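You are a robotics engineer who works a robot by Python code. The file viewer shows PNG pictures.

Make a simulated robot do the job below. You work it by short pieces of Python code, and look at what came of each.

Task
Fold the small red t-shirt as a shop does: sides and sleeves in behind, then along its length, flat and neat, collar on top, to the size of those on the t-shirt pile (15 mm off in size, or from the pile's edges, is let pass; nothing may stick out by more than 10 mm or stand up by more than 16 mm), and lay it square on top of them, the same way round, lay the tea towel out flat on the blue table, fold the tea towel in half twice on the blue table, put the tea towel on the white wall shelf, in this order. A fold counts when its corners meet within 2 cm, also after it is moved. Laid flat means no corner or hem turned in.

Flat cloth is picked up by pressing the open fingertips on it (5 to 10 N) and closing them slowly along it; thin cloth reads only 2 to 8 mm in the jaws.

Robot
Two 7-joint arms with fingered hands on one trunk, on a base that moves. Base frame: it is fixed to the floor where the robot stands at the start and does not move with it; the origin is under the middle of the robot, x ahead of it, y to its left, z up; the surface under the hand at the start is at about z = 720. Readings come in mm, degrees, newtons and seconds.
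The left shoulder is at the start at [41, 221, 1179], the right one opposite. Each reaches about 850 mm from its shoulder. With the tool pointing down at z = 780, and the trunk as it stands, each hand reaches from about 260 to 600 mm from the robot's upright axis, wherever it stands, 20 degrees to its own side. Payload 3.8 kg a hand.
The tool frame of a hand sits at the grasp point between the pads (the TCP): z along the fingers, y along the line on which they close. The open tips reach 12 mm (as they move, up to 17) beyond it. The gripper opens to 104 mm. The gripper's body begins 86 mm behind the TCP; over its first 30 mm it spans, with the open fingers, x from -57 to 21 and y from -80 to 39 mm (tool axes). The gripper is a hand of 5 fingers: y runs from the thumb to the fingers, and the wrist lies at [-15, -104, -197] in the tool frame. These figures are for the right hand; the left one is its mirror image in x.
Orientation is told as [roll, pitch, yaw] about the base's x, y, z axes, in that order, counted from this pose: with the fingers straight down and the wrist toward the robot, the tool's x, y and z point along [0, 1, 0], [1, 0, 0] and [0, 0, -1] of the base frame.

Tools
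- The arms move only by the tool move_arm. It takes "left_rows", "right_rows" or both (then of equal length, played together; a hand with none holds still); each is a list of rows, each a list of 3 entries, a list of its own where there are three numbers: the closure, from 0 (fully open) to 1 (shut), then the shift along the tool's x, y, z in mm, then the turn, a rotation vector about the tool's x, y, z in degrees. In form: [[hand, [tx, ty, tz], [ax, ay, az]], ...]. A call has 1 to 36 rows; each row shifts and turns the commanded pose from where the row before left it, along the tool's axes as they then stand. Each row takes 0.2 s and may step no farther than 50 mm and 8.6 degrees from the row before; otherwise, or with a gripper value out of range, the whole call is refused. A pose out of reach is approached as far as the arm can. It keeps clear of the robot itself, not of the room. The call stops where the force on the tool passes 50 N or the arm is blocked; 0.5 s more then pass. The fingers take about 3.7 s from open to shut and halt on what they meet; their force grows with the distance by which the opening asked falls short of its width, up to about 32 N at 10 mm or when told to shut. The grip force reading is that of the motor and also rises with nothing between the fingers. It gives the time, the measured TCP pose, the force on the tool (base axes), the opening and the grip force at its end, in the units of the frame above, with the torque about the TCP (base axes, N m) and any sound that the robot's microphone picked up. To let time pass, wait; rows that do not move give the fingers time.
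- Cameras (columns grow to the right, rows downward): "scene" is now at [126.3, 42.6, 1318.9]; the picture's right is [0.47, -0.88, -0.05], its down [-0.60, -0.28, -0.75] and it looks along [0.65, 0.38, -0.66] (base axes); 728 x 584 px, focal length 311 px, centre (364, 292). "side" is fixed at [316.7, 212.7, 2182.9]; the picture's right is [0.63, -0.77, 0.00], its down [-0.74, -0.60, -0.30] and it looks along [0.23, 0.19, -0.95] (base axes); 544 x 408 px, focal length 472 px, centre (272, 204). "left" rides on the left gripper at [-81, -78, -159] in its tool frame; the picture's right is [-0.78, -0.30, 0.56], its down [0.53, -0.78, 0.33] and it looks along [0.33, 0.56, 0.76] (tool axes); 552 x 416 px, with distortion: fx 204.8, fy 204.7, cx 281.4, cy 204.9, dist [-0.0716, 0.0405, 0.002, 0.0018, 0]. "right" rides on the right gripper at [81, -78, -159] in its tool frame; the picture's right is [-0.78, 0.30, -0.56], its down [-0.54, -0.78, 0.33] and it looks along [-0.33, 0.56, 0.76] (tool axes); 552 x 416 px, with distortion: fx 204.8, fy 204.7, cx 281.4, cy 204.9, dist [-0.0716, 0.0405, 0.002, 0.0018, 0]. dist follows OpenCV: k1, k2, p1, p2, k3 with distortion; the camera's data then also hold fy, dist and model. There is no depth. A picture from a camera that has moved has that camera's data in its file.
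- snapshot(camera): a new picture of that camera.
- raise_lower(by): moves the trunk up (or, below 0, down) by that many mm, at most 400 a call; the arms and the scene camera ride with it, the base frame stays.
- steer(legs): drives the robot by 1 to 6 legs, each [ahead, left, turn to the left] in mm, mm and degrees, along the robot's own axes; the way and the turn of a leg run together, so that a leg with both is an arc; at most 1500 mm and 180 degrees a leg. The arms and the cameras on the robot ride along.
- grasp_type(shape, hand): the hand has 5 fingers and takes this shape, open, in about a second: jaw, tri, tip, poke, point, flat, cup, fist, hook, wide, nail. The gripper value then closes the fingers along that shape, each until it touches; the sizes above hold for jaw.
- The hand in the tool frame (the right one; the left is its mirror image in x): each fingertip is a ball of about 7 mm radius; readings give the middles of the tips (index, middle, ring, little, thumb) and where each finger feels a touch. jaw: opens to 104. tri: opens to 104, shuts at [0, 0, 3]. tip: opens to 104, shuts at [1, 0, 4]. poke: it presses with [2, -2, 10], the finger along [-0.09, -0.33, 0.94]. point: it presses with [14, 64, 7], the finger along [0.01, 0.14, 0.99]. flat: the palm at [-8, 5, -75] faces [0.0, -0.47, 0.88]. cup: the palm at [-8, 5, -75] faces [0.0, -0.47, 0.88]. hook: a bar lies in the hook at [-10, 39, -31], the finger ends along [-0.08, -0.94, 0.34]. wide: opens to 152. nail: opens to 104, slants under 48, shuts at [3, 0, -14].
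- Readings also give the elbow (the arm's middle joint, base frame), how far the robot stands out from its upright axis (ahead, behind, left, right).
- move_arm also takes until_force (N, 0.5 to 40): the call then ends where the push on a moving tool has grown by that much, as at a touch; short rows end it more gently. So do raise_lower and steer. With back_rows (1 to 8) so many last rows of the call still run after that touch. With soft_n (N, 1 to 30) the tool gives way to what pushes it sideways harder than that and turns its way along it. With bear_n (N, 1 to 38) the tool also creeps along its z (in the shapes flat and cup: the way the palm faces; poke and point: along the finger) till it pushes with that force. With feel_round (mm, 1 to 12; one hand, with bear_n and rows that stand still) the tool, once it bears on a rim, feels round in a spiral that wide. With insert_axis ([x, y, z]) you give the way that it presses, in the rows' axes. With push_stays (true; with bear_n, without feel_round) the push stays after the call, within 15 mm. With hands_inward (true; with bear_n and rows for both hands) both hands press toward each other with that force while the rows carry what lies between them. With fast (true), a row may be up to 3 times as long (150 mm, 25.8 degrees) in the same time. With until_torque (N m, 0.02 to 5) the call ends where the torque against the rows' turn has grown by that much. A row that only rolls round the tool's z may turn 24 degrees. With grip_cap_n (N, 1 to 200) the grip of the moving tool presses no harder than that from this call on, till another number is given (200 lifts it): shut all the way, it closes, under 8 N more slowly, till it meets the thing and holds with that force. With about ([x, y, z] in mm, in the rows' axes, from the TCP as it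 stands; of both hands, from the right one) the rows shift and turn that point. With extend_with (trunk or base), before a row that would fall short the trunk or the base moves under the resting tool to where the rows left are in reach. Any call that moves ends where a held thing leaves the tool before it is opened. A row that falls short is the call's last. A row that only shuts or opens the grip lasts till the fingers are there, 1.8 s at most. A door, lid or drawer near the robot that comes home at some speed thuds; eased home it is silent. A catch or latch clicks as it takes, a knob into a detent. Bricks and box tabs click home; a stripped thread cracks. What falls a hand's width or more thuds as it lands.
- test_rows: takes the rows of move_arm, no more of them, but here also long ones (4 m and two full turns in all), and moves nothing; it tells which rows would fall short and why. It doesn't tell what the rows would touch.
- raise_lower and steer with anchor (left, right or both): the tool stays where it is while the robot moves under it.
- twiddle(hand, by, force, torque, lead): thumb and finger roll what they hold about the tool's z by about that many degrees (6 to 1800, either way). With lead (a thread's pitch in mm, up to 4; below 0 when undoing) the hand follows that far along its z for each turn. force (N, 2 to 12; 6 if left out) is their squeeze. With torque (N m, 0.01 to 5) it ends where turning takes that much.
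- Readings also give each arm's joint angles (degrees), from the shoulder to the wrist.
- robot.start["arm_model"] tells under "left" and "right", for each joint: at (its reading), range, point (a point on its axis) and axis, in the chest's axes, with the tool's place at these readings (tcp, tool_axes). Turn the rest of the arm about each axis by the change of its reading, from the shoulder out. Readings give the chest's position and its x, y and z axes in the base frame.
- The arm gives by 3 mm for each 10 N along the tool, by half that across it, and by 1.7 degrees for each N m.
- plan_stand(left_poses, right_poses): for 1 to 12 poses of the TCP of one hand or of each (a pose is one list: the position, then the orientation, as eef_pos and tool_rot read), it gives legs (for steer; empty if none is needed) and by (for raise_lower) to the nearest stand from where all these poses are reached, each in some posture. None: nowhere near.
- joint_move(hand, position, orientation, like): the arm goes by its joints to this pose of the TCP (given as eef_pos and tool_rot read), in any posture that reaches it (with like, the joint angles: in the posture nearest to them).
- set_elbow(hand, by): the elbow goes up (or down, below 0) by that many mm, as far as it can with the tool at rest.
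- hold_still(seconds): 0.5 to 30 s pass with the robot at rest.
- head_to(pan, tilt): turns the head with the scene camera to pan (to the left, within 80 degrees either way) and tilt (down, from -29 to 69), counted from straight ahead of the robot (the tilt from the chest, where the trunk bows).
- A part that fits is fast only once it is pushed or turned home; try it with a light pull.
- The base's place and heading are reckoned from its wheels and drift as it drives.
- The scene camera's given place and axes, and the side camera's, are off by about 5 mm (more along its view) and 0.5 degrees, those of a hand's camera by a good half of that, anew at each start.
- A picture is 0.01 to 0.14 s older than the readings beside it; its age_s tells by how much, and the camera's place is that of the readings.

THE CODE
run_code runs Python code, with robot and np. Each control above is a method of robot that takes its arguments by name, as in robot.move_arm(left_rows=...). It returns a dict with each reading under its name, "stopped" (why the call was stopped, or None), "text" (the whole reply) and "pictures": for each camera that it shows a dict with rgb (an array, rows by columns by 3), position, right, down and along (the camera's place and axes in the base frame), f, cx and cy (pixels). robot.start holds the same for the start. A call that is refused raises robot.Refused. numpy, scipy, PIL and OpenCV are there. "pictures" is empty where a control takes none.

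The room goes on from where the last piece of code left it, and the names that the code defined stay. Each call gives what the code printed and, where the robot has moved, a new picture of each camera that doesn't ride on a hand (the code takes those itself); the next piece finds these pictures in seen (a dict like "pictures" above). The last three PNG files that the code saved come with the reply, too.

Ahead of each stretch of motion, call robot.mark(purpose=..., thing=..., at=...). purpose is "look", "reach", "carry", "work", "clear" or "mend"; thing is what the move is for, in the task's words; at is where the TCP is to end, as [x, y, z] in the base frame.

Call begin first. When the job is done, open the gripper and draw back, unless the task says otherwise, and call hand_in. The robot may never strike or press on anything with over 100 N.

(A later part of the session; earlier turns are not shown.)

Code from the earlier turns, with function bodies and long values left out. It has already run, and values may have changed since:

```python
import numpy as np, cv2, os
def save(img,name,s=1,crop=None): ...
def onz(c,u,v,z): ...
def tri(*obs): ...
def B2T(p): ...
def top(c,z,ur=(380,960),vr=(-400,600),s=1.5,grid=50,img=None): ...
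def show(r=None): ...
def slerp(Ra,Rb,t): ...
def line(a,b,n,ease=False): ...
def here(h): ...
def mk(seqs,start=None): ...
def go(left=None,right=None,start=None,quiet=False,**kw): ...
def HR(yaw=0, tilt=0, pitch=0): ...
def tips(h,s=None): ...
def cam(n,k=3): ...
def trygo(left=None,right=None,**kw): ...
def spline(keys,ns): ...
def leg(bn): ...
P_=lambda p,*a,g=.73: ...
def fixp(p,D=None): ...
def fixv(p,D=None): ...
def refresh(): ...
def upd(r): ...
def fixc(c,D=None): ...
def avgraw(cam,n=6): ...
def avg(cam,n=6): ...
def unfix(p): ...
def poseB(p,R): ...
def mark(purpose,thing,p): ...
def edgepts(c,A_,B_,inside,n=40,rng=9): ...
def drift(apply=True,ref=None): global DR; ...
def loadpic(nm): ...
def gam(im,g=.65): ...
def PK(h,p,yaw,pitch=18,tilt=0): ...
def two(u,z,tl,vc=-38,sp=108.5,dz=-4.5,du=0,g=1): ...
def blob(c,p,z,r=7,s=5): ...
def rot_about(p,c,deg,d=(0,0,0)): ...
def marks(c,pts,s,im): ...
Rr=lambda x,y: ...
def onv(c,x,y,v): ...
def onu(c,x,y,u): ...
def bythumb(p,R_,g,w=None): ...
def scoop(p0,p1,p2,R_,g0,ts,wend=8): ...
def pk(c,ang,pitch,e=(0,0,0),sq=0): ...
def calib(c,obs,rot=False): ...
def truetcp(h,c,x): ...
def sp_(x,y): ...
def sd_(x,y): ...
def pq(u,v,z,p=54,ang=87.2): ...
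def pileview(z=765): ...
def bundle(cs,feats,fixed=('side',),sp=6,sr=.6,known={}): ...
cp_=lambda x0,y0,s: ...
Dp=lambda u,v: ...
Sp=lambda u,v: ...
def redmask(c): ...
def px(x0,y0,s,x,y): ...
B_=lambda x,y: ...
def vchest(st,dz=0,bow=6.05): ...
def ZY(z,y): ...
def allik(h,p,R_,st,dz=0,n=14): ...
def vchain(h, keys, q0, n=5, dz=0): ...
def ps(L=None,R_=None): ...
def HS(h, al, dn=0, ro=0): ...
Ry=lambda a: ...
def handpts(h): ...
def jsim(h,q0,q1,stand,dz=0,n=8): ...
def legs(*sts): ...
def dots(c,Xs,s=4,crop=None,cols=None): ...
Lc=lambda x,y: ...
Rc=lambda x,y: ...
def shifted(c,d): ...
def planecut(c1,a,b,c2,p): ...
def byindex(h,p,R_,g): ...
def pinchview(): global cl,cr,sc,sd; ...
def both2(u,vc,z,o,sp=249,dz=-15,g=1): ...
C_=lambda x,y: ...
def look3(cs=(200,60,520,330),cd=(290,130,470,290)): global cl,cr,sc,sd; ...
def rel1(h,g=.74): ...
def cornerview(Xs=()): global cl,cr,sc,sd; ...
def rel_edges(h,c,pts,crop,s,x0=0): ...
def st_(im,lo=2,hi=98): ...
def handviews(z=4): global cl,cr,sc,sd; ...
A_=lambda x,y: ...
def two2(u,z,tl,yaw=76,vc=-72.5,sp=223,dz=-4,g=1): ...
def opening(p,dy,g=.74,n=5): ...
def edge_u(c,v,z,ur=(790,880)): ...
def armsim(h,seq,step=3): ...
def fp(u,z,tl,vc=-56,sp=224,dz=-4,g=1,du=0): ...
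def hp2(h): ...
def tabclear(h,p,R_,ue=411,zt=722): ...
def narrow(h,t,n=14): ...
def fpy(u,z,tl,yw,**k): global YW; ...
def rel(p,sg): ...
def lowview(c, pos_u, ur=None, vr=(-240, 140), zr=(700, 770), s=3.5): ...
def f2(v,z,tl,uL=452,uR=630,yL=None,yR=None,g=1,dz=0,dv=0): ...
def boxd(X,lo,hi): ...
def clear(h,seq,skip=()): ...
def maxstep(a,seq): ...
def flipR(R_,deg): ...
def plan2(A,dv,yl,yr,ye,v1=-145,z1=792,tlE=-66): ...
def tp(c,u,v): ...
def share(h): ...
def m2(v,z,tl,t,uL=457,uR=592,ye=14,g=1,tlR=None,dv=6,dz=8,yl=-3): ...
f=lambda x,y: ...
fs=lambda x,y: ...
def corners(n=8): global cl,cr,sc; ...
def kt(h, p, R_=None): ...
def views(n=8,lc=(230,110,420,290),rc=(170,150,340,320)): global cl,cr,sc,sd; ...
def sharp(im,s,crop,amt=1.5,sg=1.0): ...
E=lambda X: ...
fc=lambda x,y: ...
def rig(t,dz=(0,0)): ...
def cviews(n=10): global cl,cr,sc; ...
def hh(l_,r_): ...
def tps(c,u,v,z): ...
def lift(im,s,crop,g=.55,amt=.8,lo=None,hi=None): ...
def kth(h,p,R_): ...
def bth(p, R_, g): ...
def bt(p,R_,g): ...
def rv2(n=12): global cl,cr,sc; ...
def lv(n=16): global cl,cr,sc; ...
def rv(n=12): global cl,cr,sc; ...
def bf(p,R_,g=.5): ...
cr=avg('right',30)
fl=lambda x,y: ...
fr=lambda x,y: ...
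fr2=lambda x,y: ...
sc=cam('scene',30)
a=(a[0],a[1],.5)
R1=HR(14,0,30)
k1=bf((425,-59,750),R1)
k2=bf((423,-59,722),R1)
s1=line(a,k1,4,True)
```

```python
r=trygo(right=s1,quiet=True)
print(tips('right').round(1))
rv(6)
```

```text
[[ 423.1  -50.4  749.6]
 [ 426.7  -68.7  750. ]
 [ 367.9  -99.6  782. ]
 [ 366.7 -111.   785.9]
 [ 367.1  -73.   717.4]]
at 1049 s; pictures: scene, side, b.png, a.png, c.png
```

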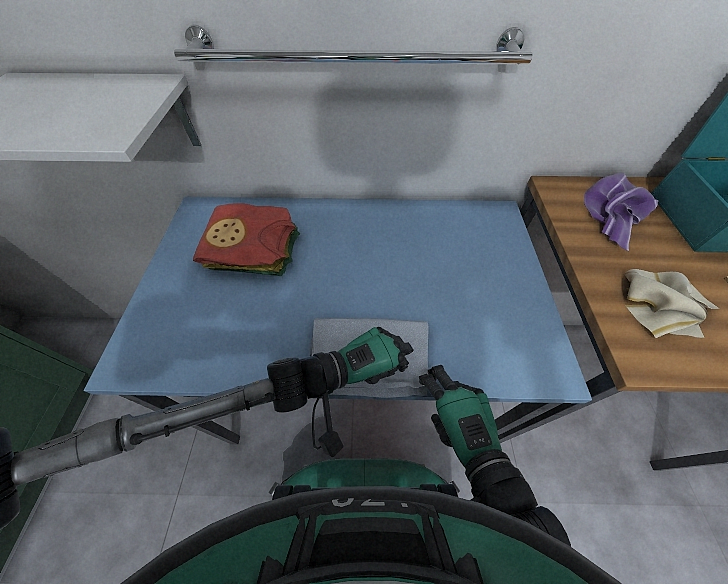

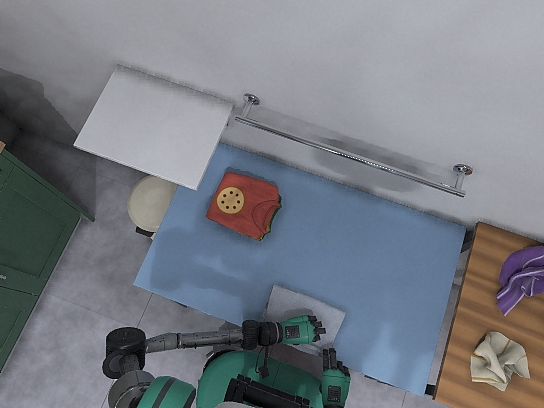

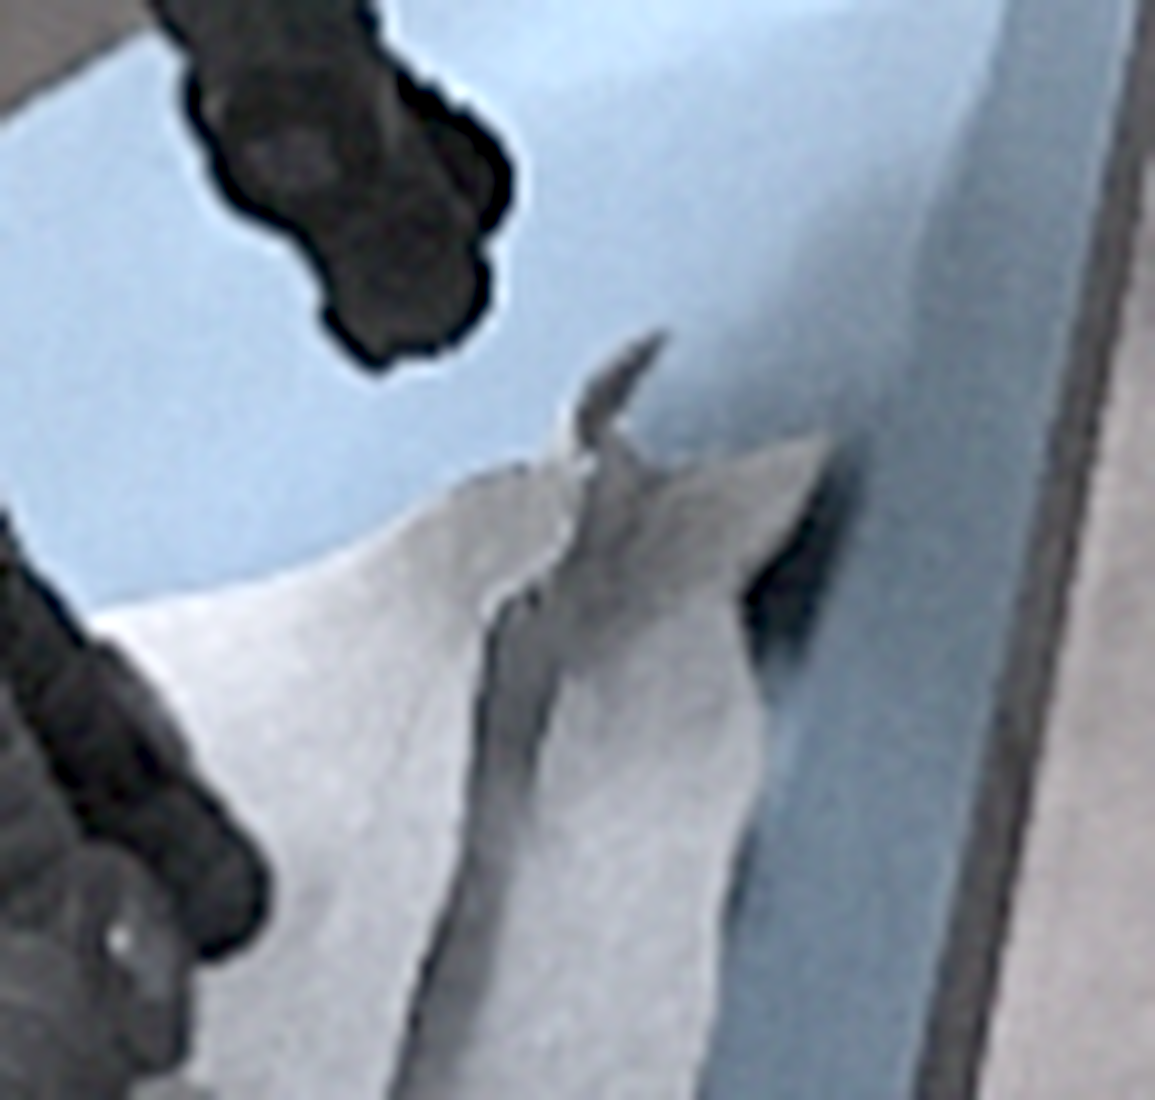

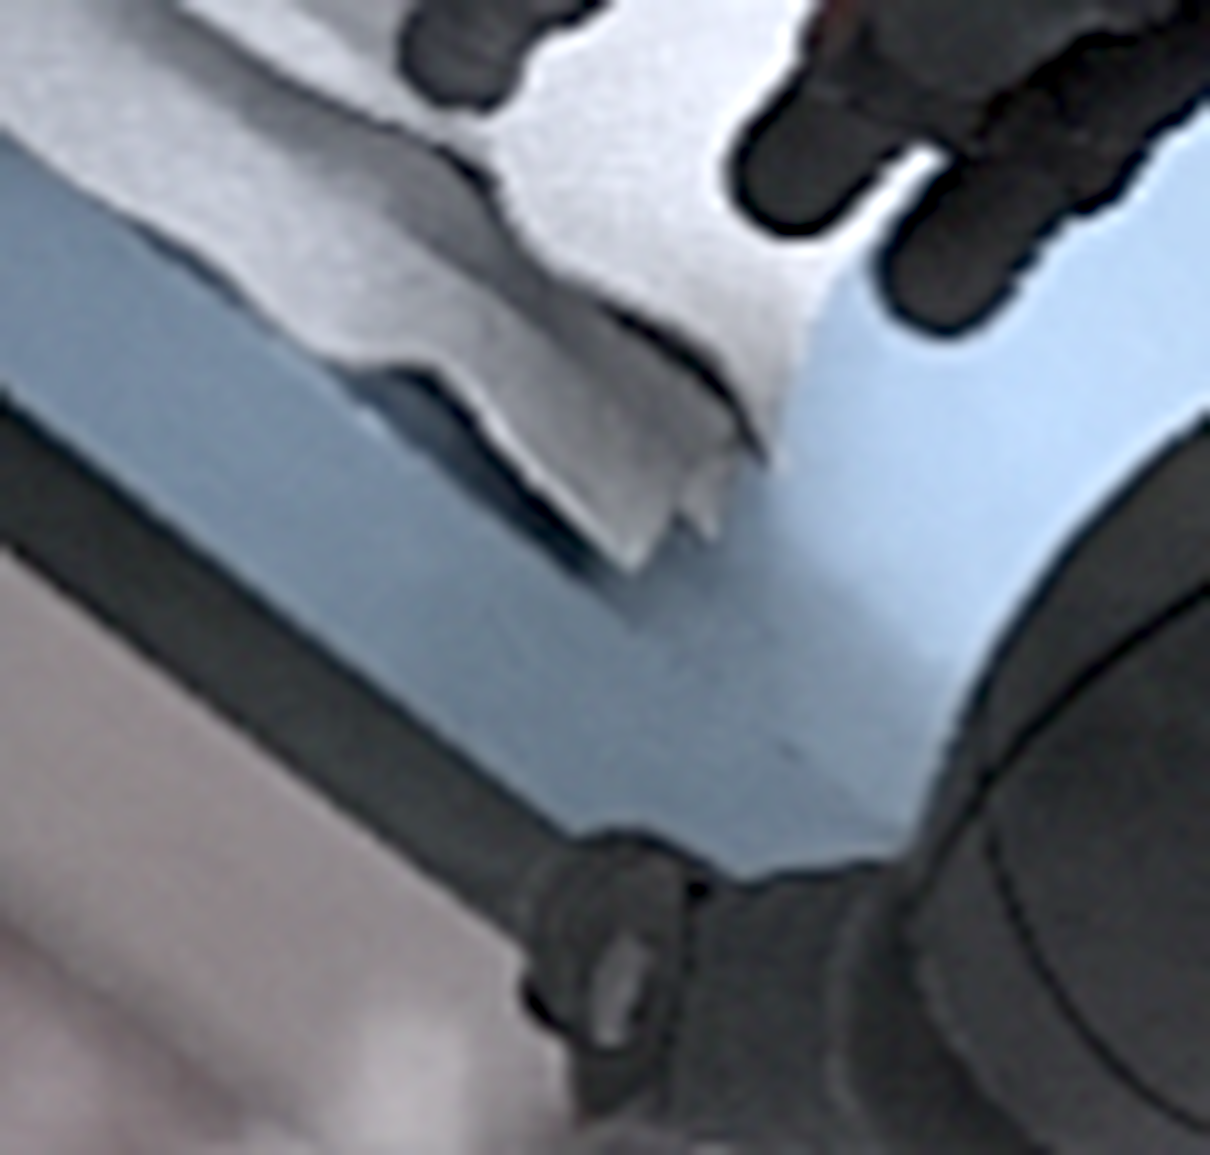

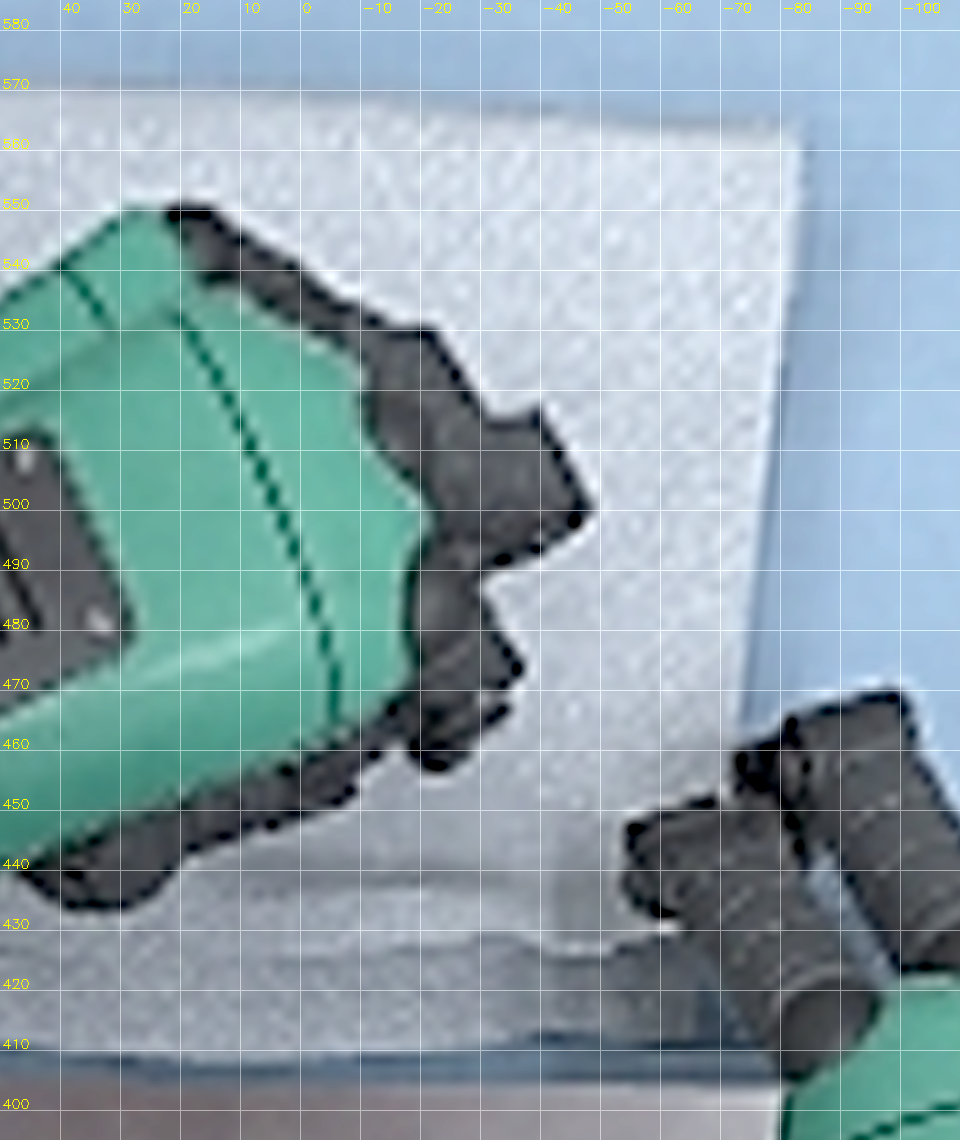

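```python
a=here('right');a=(a[0],a[1],.5)
k2=bf((421.5,-57.5,720),R1)
r=go(right=line(a,k2,6),until_force=7)
print(tips('right').round(1))
rv(6)
```

```text
t 1050.6 stopped None
  left T [467.4 -23.6 735.3] rpyT [  0.  -36.4 -65.8] F [ 1.1 -1.7  4.3] w 0.0 gf 0.1 q [ 26.  39. -74. 102.  -3.   2.  34.] elb [256. 435. 958.]
  right T [392.1 -64.5 709.8] rpyT [ -0.  -30.3  13.9] F [-1.5  0.3  5.2] w 52.6 gf 0.1 q [-51.   6. -11. 120.  -4.   4.  -2.] elb [ -59. -196. 1000.]
[[ 420.1  -48.1  723. ]
 [ 424.9  -65.6  722.2]
 [ 365.1  -97.1  754.6]
 [ 363.8 -108.5  758.5]
 [ 364.6  -70.4  690.1]]
at 1051 s; pictures: scene, side, b.png, a.png, c.png
```

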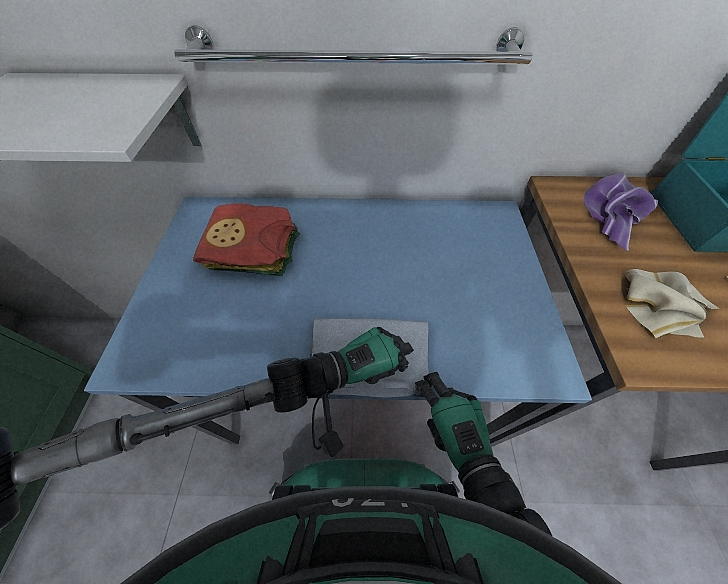

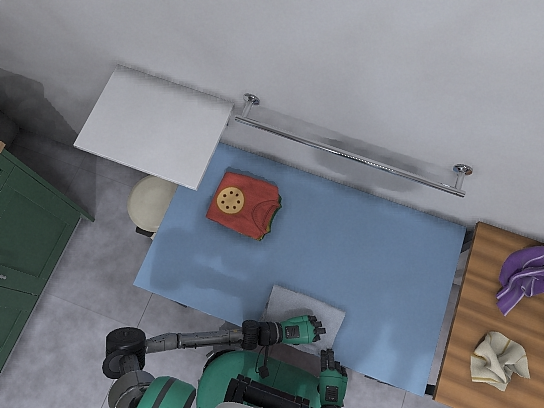

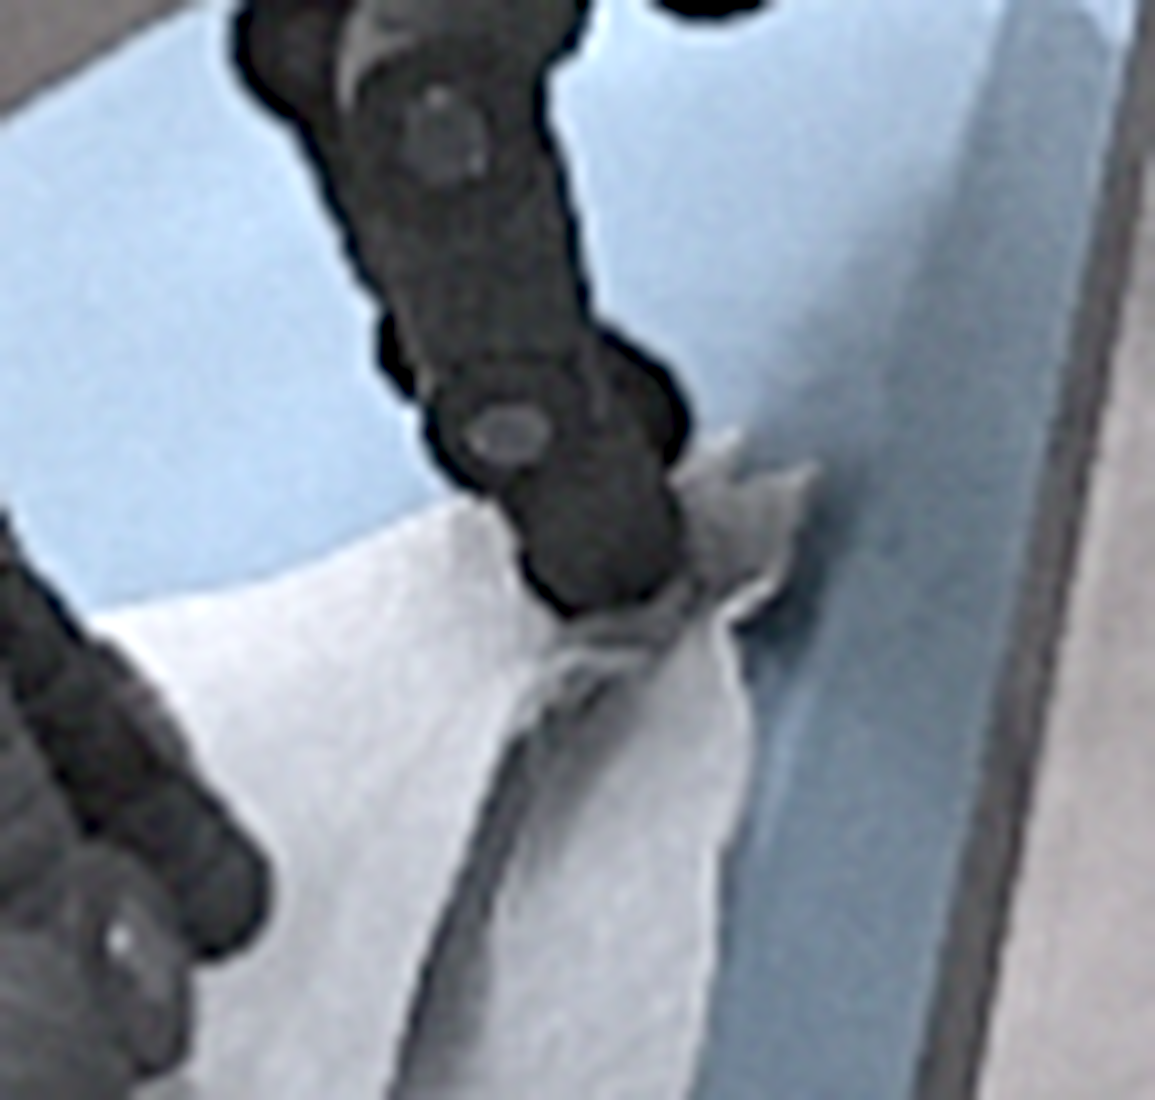

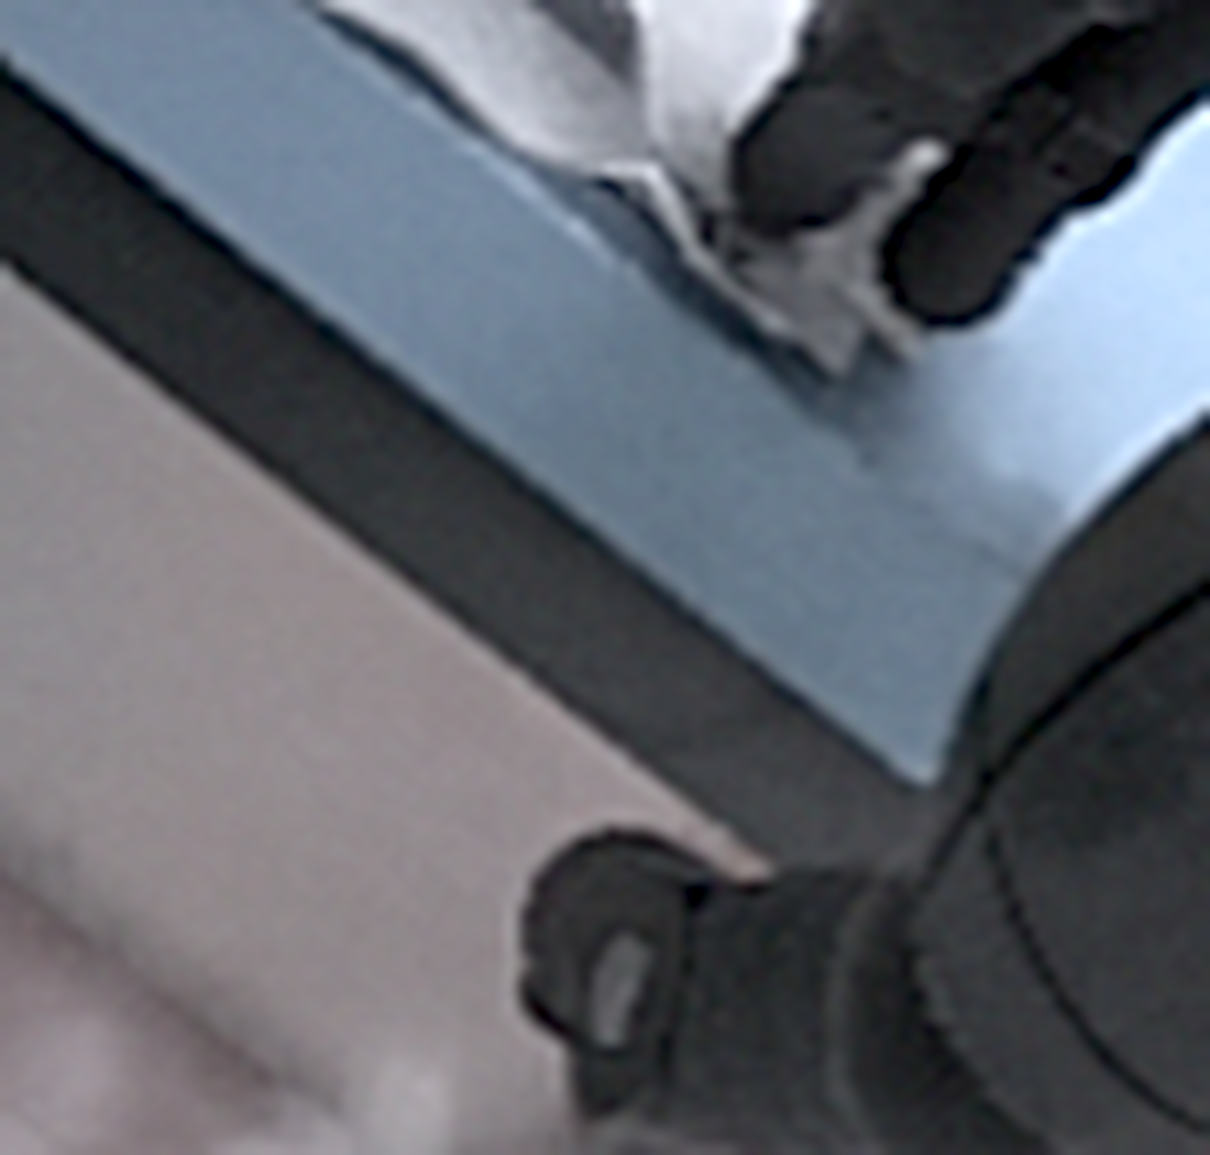

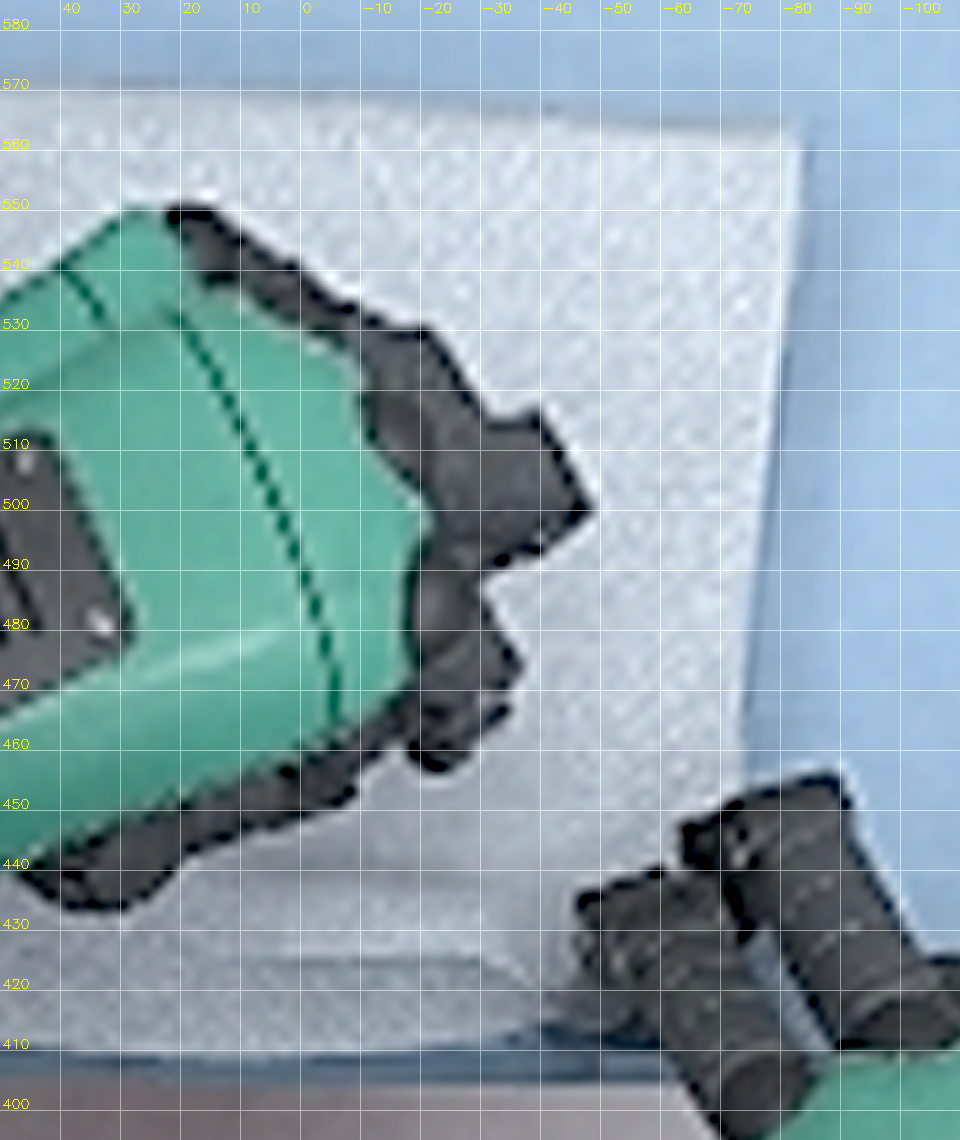

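```python
a=here('right');a=(a[0],a[1],.5)
k3=(a[0]+[1,0,28],a[1],.5)
mark('clear','tea towel',k3[0])
r=go(right=[a]*2+line(a,k3,5,True))
print(tips('right').round(1))
rv(8)
```

```text
t 1052.2 stopped None
  left T [467.5 -23.6 735.2] rpyT [  0.  -36.4 -65.8] F [ 0.7 -2.   4.8] w 0.0 gf 0.1 q [ 26.  39. -74. 102.  -3.   2.  34.] elb [256. 435. 958.]
  right T [392.1 -64.5 735.3] rpyT [ -0. -30.  14.] F [-0.6  0.1  0.2] w 52.3 gf 0.1 q [-54.   6. -11. 126.  -4.   0.  -3.] elb [ -68. -199. 1011.]
[[ 419.5  -48.4  748.1]
 [ 424.2  -66.   748.7]
 [ 365.4  -97.1  780.3]
 [ 364.1 -108.5  784.2]
 [ 364.5  -70.5  715.7]]
at 1052 s; pictures: scene, side, b.png, a.png, c.png
```

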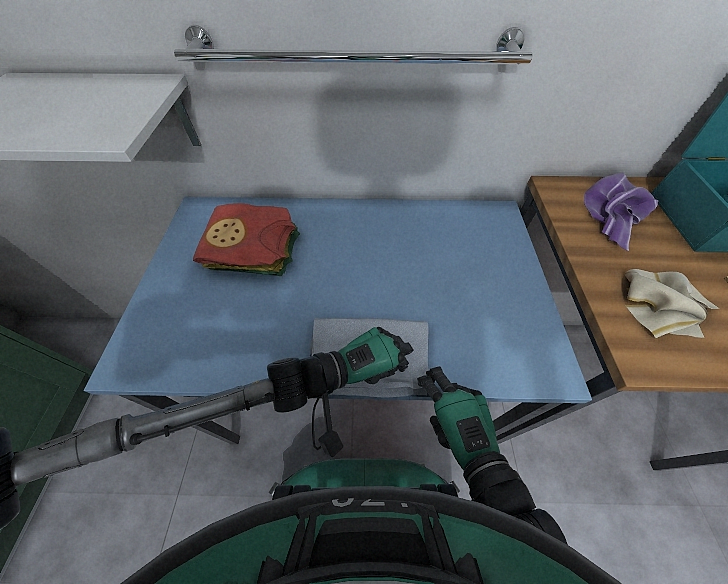

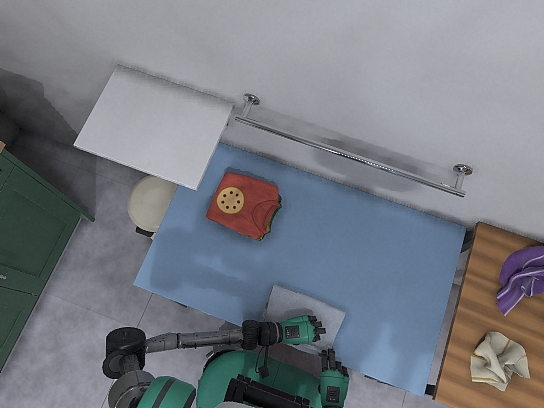

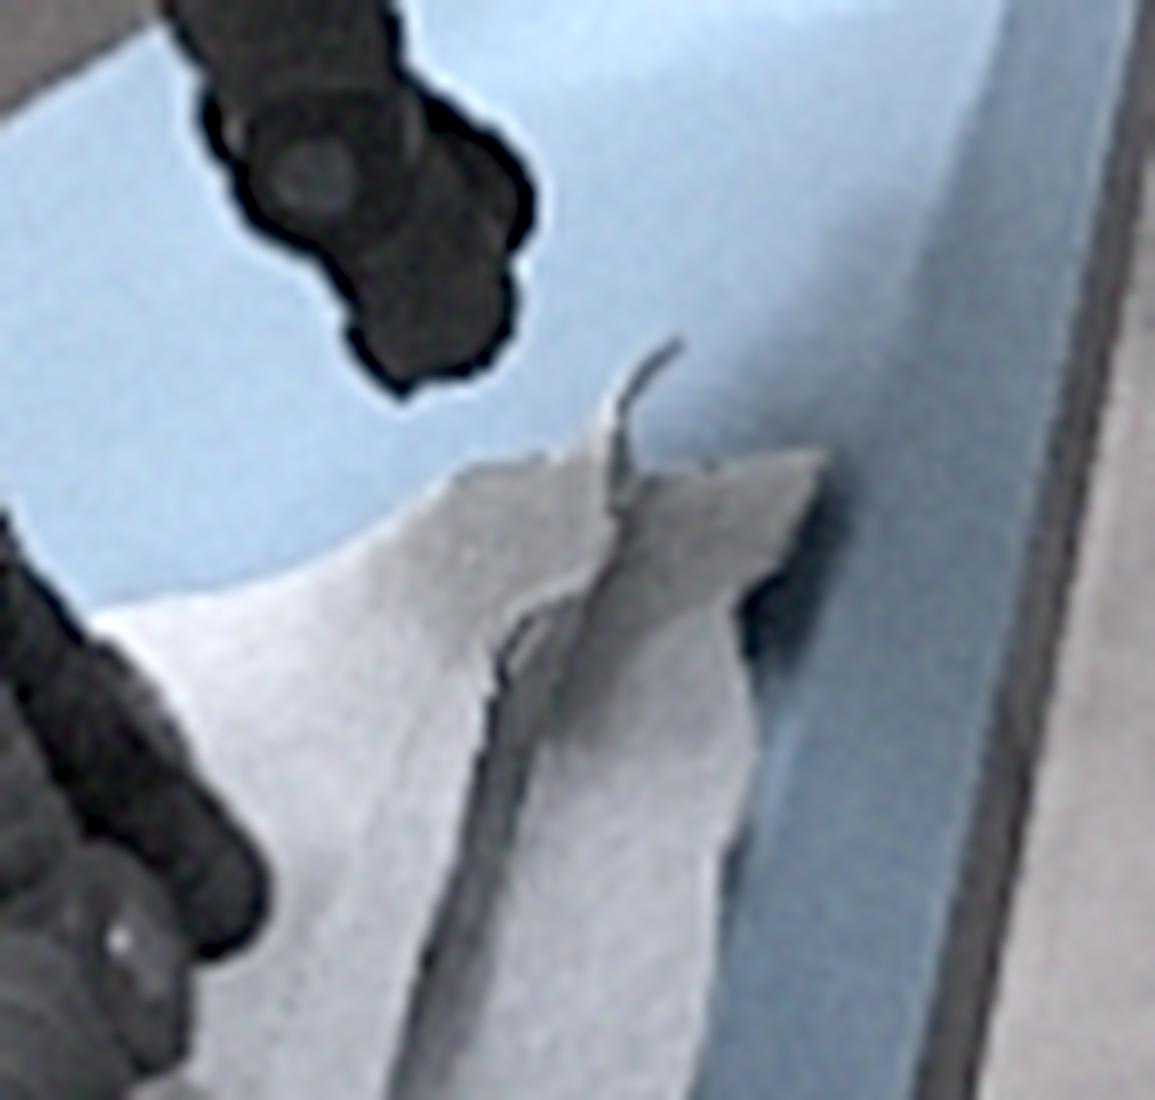

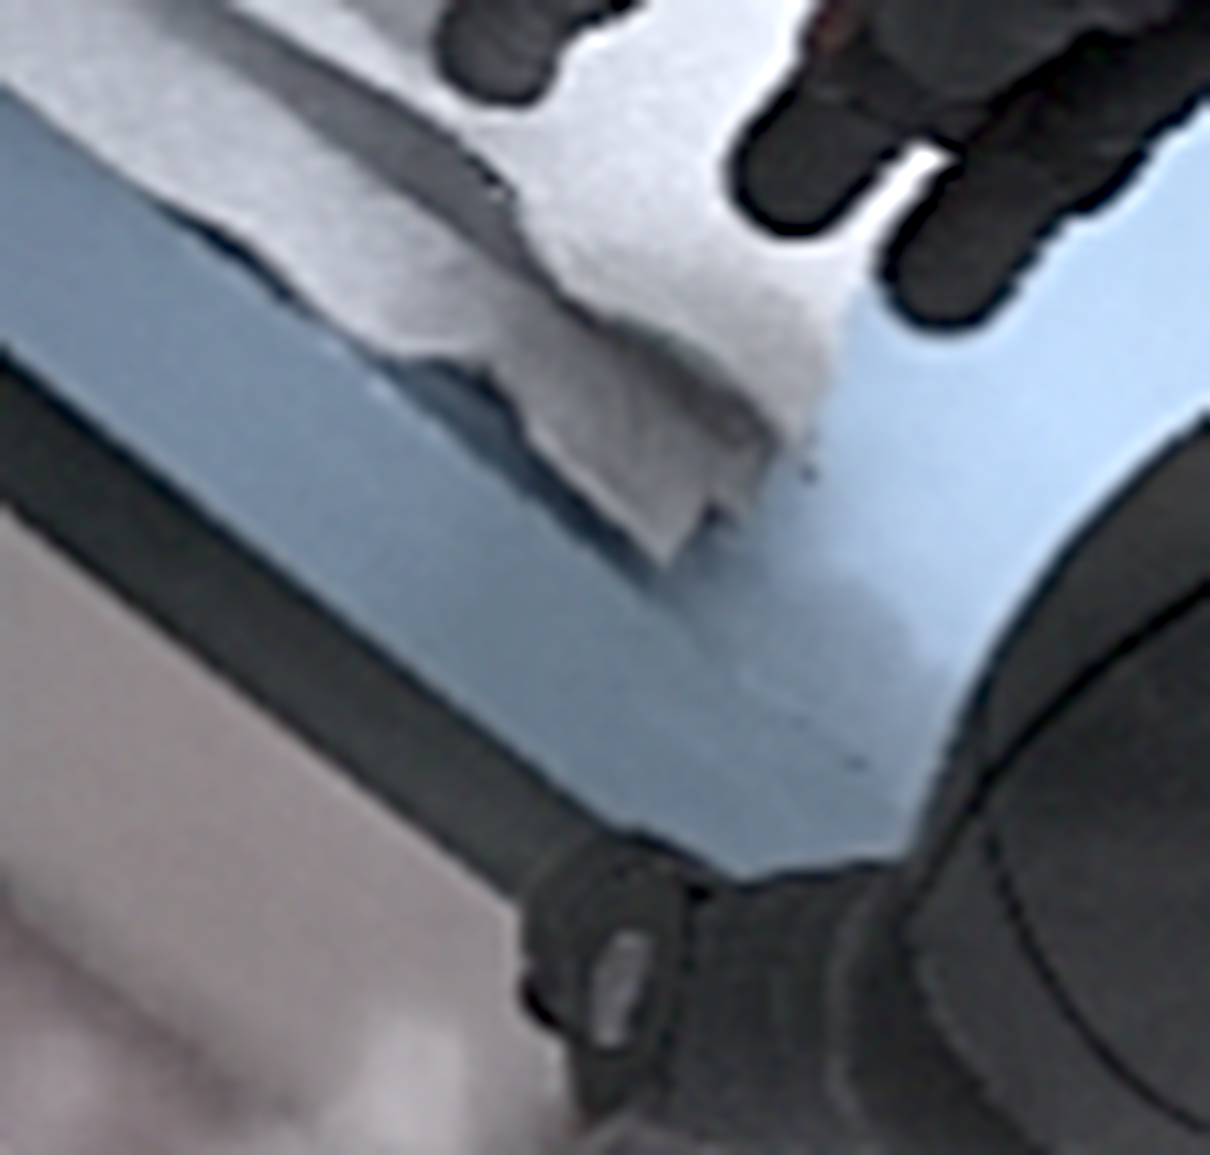

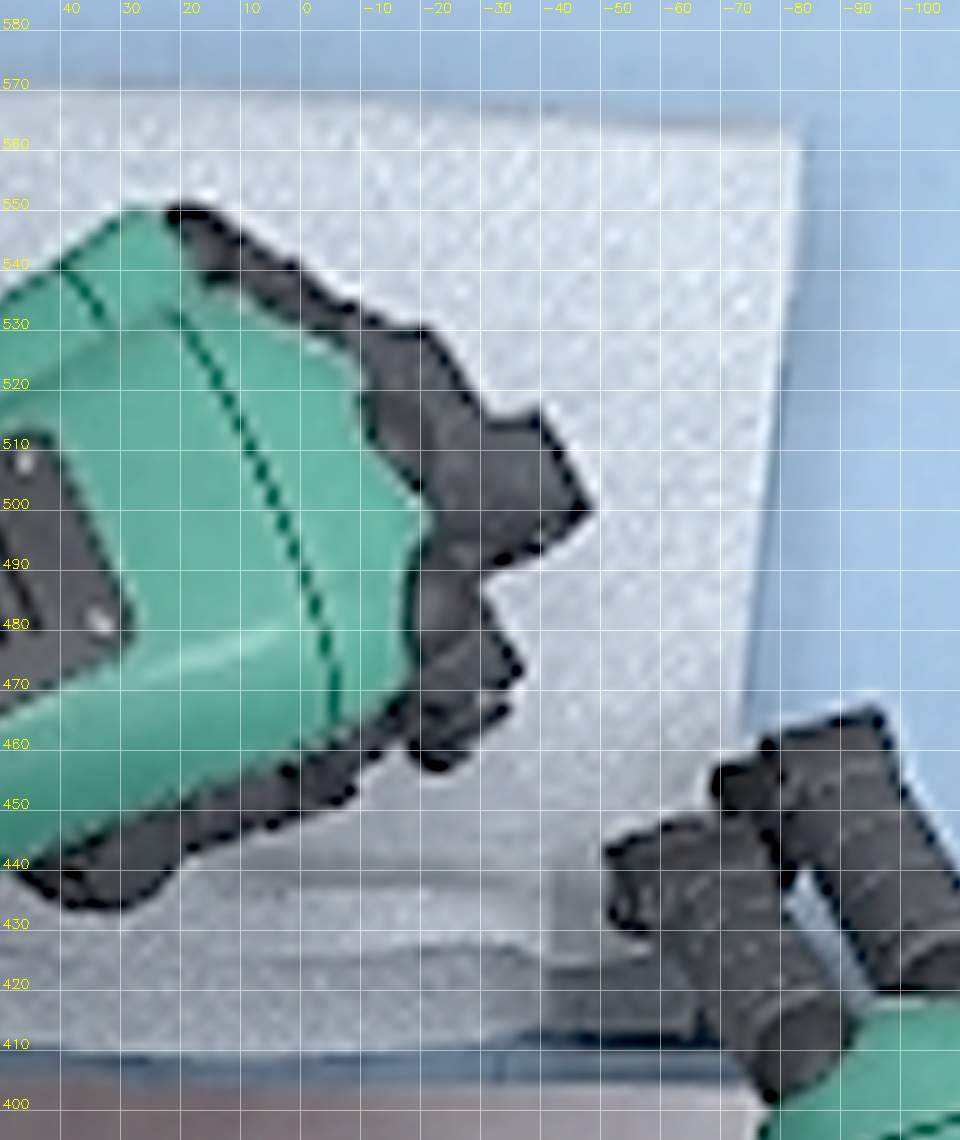

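```python
aL=here('left');aL=(aL[0],aL[1],0.)
aR=here('right');aR=(aR[0],aR[1],.5)
RL=HR(-52,0,36)
l1=(aL[0]+[0,2,22],aL[1],0.);l2=kt('left',(500,42,757),RL)
r2=P_((383,-72,768),45,0,64,g=.5)
r1=(aR[0]+[-4,-3,16],slerp(aR[1],r2[1],.3),.5)
sL=spline([aL,l1,l2],[4,6]);sR=spline([aR,r1,r2],[4,6])
print(maxstep(aL,sL),maxstep(aR,sR),len(sL),len(sR))
print(robot.test_rows(**mk({'left':sL,'right':sR}))['text'][:900])
for p in sR[::2]: print((p[0]+p[1]@np.array([0,-33,3])).round(0),(p[0]+p[1]@np.array([81,-78,-159])).round(0))
```

```text
(np.float64(16.9), np.float64(2.3)) (np.float64(5.0), np.float64(5.3)) 10 10
every row is in reach
left fingertips at the last pose, as now bent (base frame): [[463.0, 212.0, 756.0], [449.0, 236.0, 796.0], [451.0, 254.0, 801.0], [454.0, 266.0, 805.0], [445.0, 221.0, 792.0]]
right fingertips at the last pose, as now bent (base frame): [[393.0, 84.0, 796.0], [409.0, 77.0, 796.0], [394.0, 5.0, 786.0], [401.0, -5.0, 788.0], [389.0, 53.0, 736.0]]
[366. -72. 718.] [224. -31. 831.]
[366. -75. 725.] [213. -50. 828.]
[367. -77. 730.] [203. -74. 818.]
[370. -79. 734.] [ 197. -102.  800.]
[373. -80. 737.] [ 197. -128.  780.]
at 1052 s; pictures: scene, side
```

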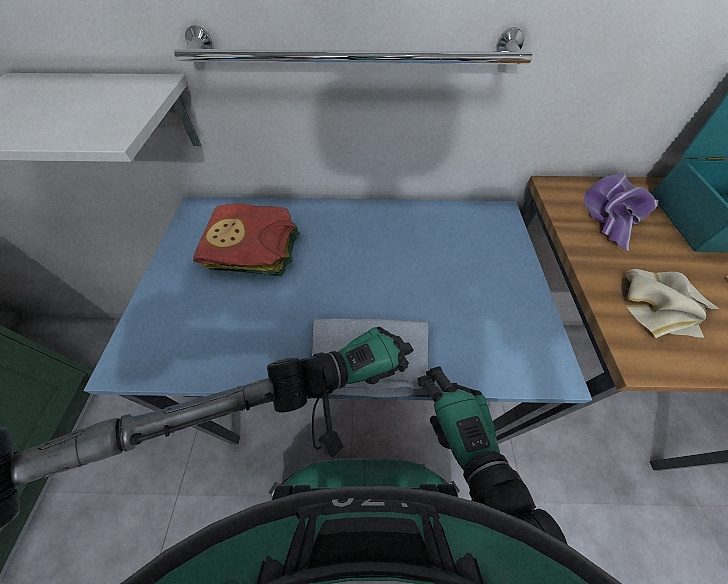

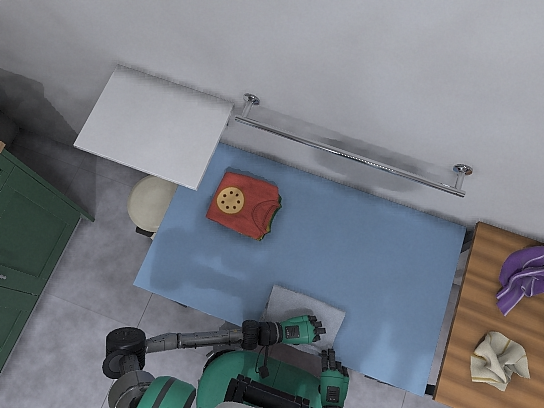

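```python
mark('reach','tea towel',l2[0])
r=trygo(left=sL,right=sR)
cr=avg('right',24);cl=avg('left',12);sc=cam('scene',10)
print(B2T(cr['position']).round(0))
save(lift(cr['rgb'],2,(0,0,552,416),.7,.5),'a.png')
save(lift(cl['rgb'],2,(0,0,552,416),.7,.5),'b.png')
save(lift(top(sc,726,(360,590),(-120,190),3.8,10),1,(0,0,1178,874),.7,0),'c.png')
print(tps(cr,417,-55,722),tps(cr,412,-63,726),tps(cl,417,-55,722))
```

```text
t 1054.8 stopped None
  left T [507.4  41.  759.7] rpyT [ -0.1 -35.7 -51.8] F [ 0.6 -1.4  0.4] w 0.0 gf 0.1 q [ 12.  44. -56. 110.  -5.  -5.  35.] elb [204. 456. 959.]
  right T [383.7 -72.5 767.4] rpyT [  0.4 -64.2  44.9] F [-0.1  1.1  0.6] w 52.3 gf 0.0 q [-37.  38. -17. 102.  -3.  54.  16.] elb [  30. -346.  993.]
[ 202. -143.  767.]
({'position': array([237.51989261, -67.93449309, 766.6       ]), 'right': array([ 0.54168671, -0.67111316,  0.5062    ]), 'down': array([ 0.46409757, -0.26322802, -0.8458    ]), 'along': array([0.70087687, 0.69303208, 0.1688    ]), 'f': 204.8, 'cx': 281.4, 'cy': 204.9, 'fy': 204.7, 'dist': array([-0.0716,  0.0405,  0.002 ,  0.0018,  0.    ]), 'model': 'radial', 'age_s': 0.017, 'rgb': array([[[135, 133, 136],
        [135, 133, 136],
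        [135, 133, 136],
        ...,
        [185, 184, 188],
        [185, 184, 188],
        [185, 185, 188]],

       [[135, 133, 136],
        [135, 133, 135],
        [135, 133, 135],
        ...,
        [186, 185, 188],
        [186, 186, 189],
        [186, 185, 189]],

       [[135, 133, 135],
        [135, 133, 135],
        [135, 133, 135],
        ...,
        [186, 186, 189],
        [186, 186, 189],
        [186, 186, 189]],

       ...,

       [[104, 102, 109],
        [103, 102, 109],
        [103, 102, 109],
        ...,
        [ 15,  16,  18],
        [ 15,  16,  18],
        [ 15,  16,  18]],

       [[104, 102, 109],
        [103, 102, 109],
        [103, 101, 108],
        ...,
        [ 14,  15,  18],
        [ 15,  15,  18],
        [ 14,  15,  18]],

       [[103, 102, 109],
        [103, 101, 108],
        [103, 101, 108],
        ...,
        [ 14,  15,  18],
        [ 14,  15,  18],
        [ 15,  16,  18]]], shape=(416, 552, 3), dtype=uint8)}, np.float64(252.5840576348028), np.float64(276.5926583372593)) ({'position': array([237.51989261, -67.93449309, 766.6       ]), 'right': array([ 0.54168671, -0.67111316,  0.5062    ]), 'down': array([ 0.46409757, -0.26322802, -0.8458    ]), 'along': array([0.70087687, 0.69303208, 0.1688    ]), 'f': 204.8, 'cx': 281.4, 'cy': 204.9, 'fy': 204.7, 'dist': array([-0.0716,  0.0405,  0.002 ,  0.0018,  0.    ]), 'model': 'radial', 'age_s': 0.017, 'rgb': array([[[135, 133, 136],
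        [135, 133, 136],
        [135, 133, 136],
        ...,
        [185, 184, 188],
        [185, 184, 188],
        [185, 185, 188]],

       [[135, 133, 136],
        [135, 133, 135],
        [135, 133, 135],
        ...,
        [186, 185, 188],
        [186, 186, 189],
        [186, 185, 189]],

       [[135, 133, 135],
        [135, 133, 135],
        [135, 133, 135],
        ...,
        [186, 186, 189],
        [186, 186, 189],
        [186, 186, 189]],

       ...,

       [[104, 102, 109],
        [103, 102, 109],
        [103, 102, 109],
        ...,
        [ 15,  16,  18],
        [ 15,  16,  18],
        [ 15,  16,  18]],

       [[104, 102, 109],
        [103, 102, 109],
        [103, 101, 108],
        ...,
        [ 14,  15,  18],
        [ 15,  15,  18],
        [ 14,  15,  18]],

       [[103, 102, 109],
        [103, 101, 108],
        [103, 101, 108],
        ...,
        [ 14,  15,  18],
        [ 14,  15,  18],
        [ 15,  16,  18]]], shape=(416, 552, 3), dtype=uint8)}, np.float64(258.3198371749651), np.float64(277.19310669437397)) ({'position': array([290.39281844, 222.23715217, 843.7       ]), 'right': array([-0.34882564, -0.69916255, -0.6242    ]), 'down': array([-0.07937321,  0.6856281 , -0.7237    ]), 'along': array([ 0.93387385, -0.20300141, -0.2946    ]), 'f': 204.8, 'cx': 281.4, 'cy': 204.9, 'fy': 204.7, 'dist': array([-0.0716,  0.0405,  0.002 ,  0.0018,  0.    ]), 'model': 'radial', 'age_s': 0.032, 'rgb': array([[[152, 150, 153],
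        [152, 150, 152],
        [152, 151, 153],
        ...,
        [ 32,  31,  32],
        [ 32,  31,  32],
        [ 32,  30,  32]],

       [[152, 150, 152],
        [152, 151, 153],
        [153, 151, 154],
        ...,
        [ 31,  29,  30],
        [ 32,  30,  31],
        [ 31,  29,  31]],

       [[151, 150, 152],
        [152, 150, 152],
        [152, 151, 153],
        ...,
        [ 31,  30,  30],
        [ 32,  30,  31],
        [ 34,  31,  33]],

       ...,

       [[ 12,  12,  14],
        [ 12,  13,  14],
        [ 12,  12,  14],
        ...,
        [ 50,  45,  46],
        [ 50,  45,  46],
        [ 50,  44,  45]],

       [[ 12,  13,  15],
        [ 12,  13,  14],
        [ 13,  13,  15],
        ...,
        [ 50,  45,  46],
        [ 50,  45,  46],
        [ 50,  45,  46]],

       [[ 12,  13,  15],
        [ 11,  12,  13],
        [ 11,  12,  13],
        ...,
        [ 50,  45,  46],
        [ 50,  45,  45],
        [ 49,  45,  45]]], shape=(416, 552, 3), dtype=uint8)}, np.float64(427.2578873673766), np.float64(188.15792316700836))
at 1055 s; pictures: scene, side, a.png, b.png, c.png
```

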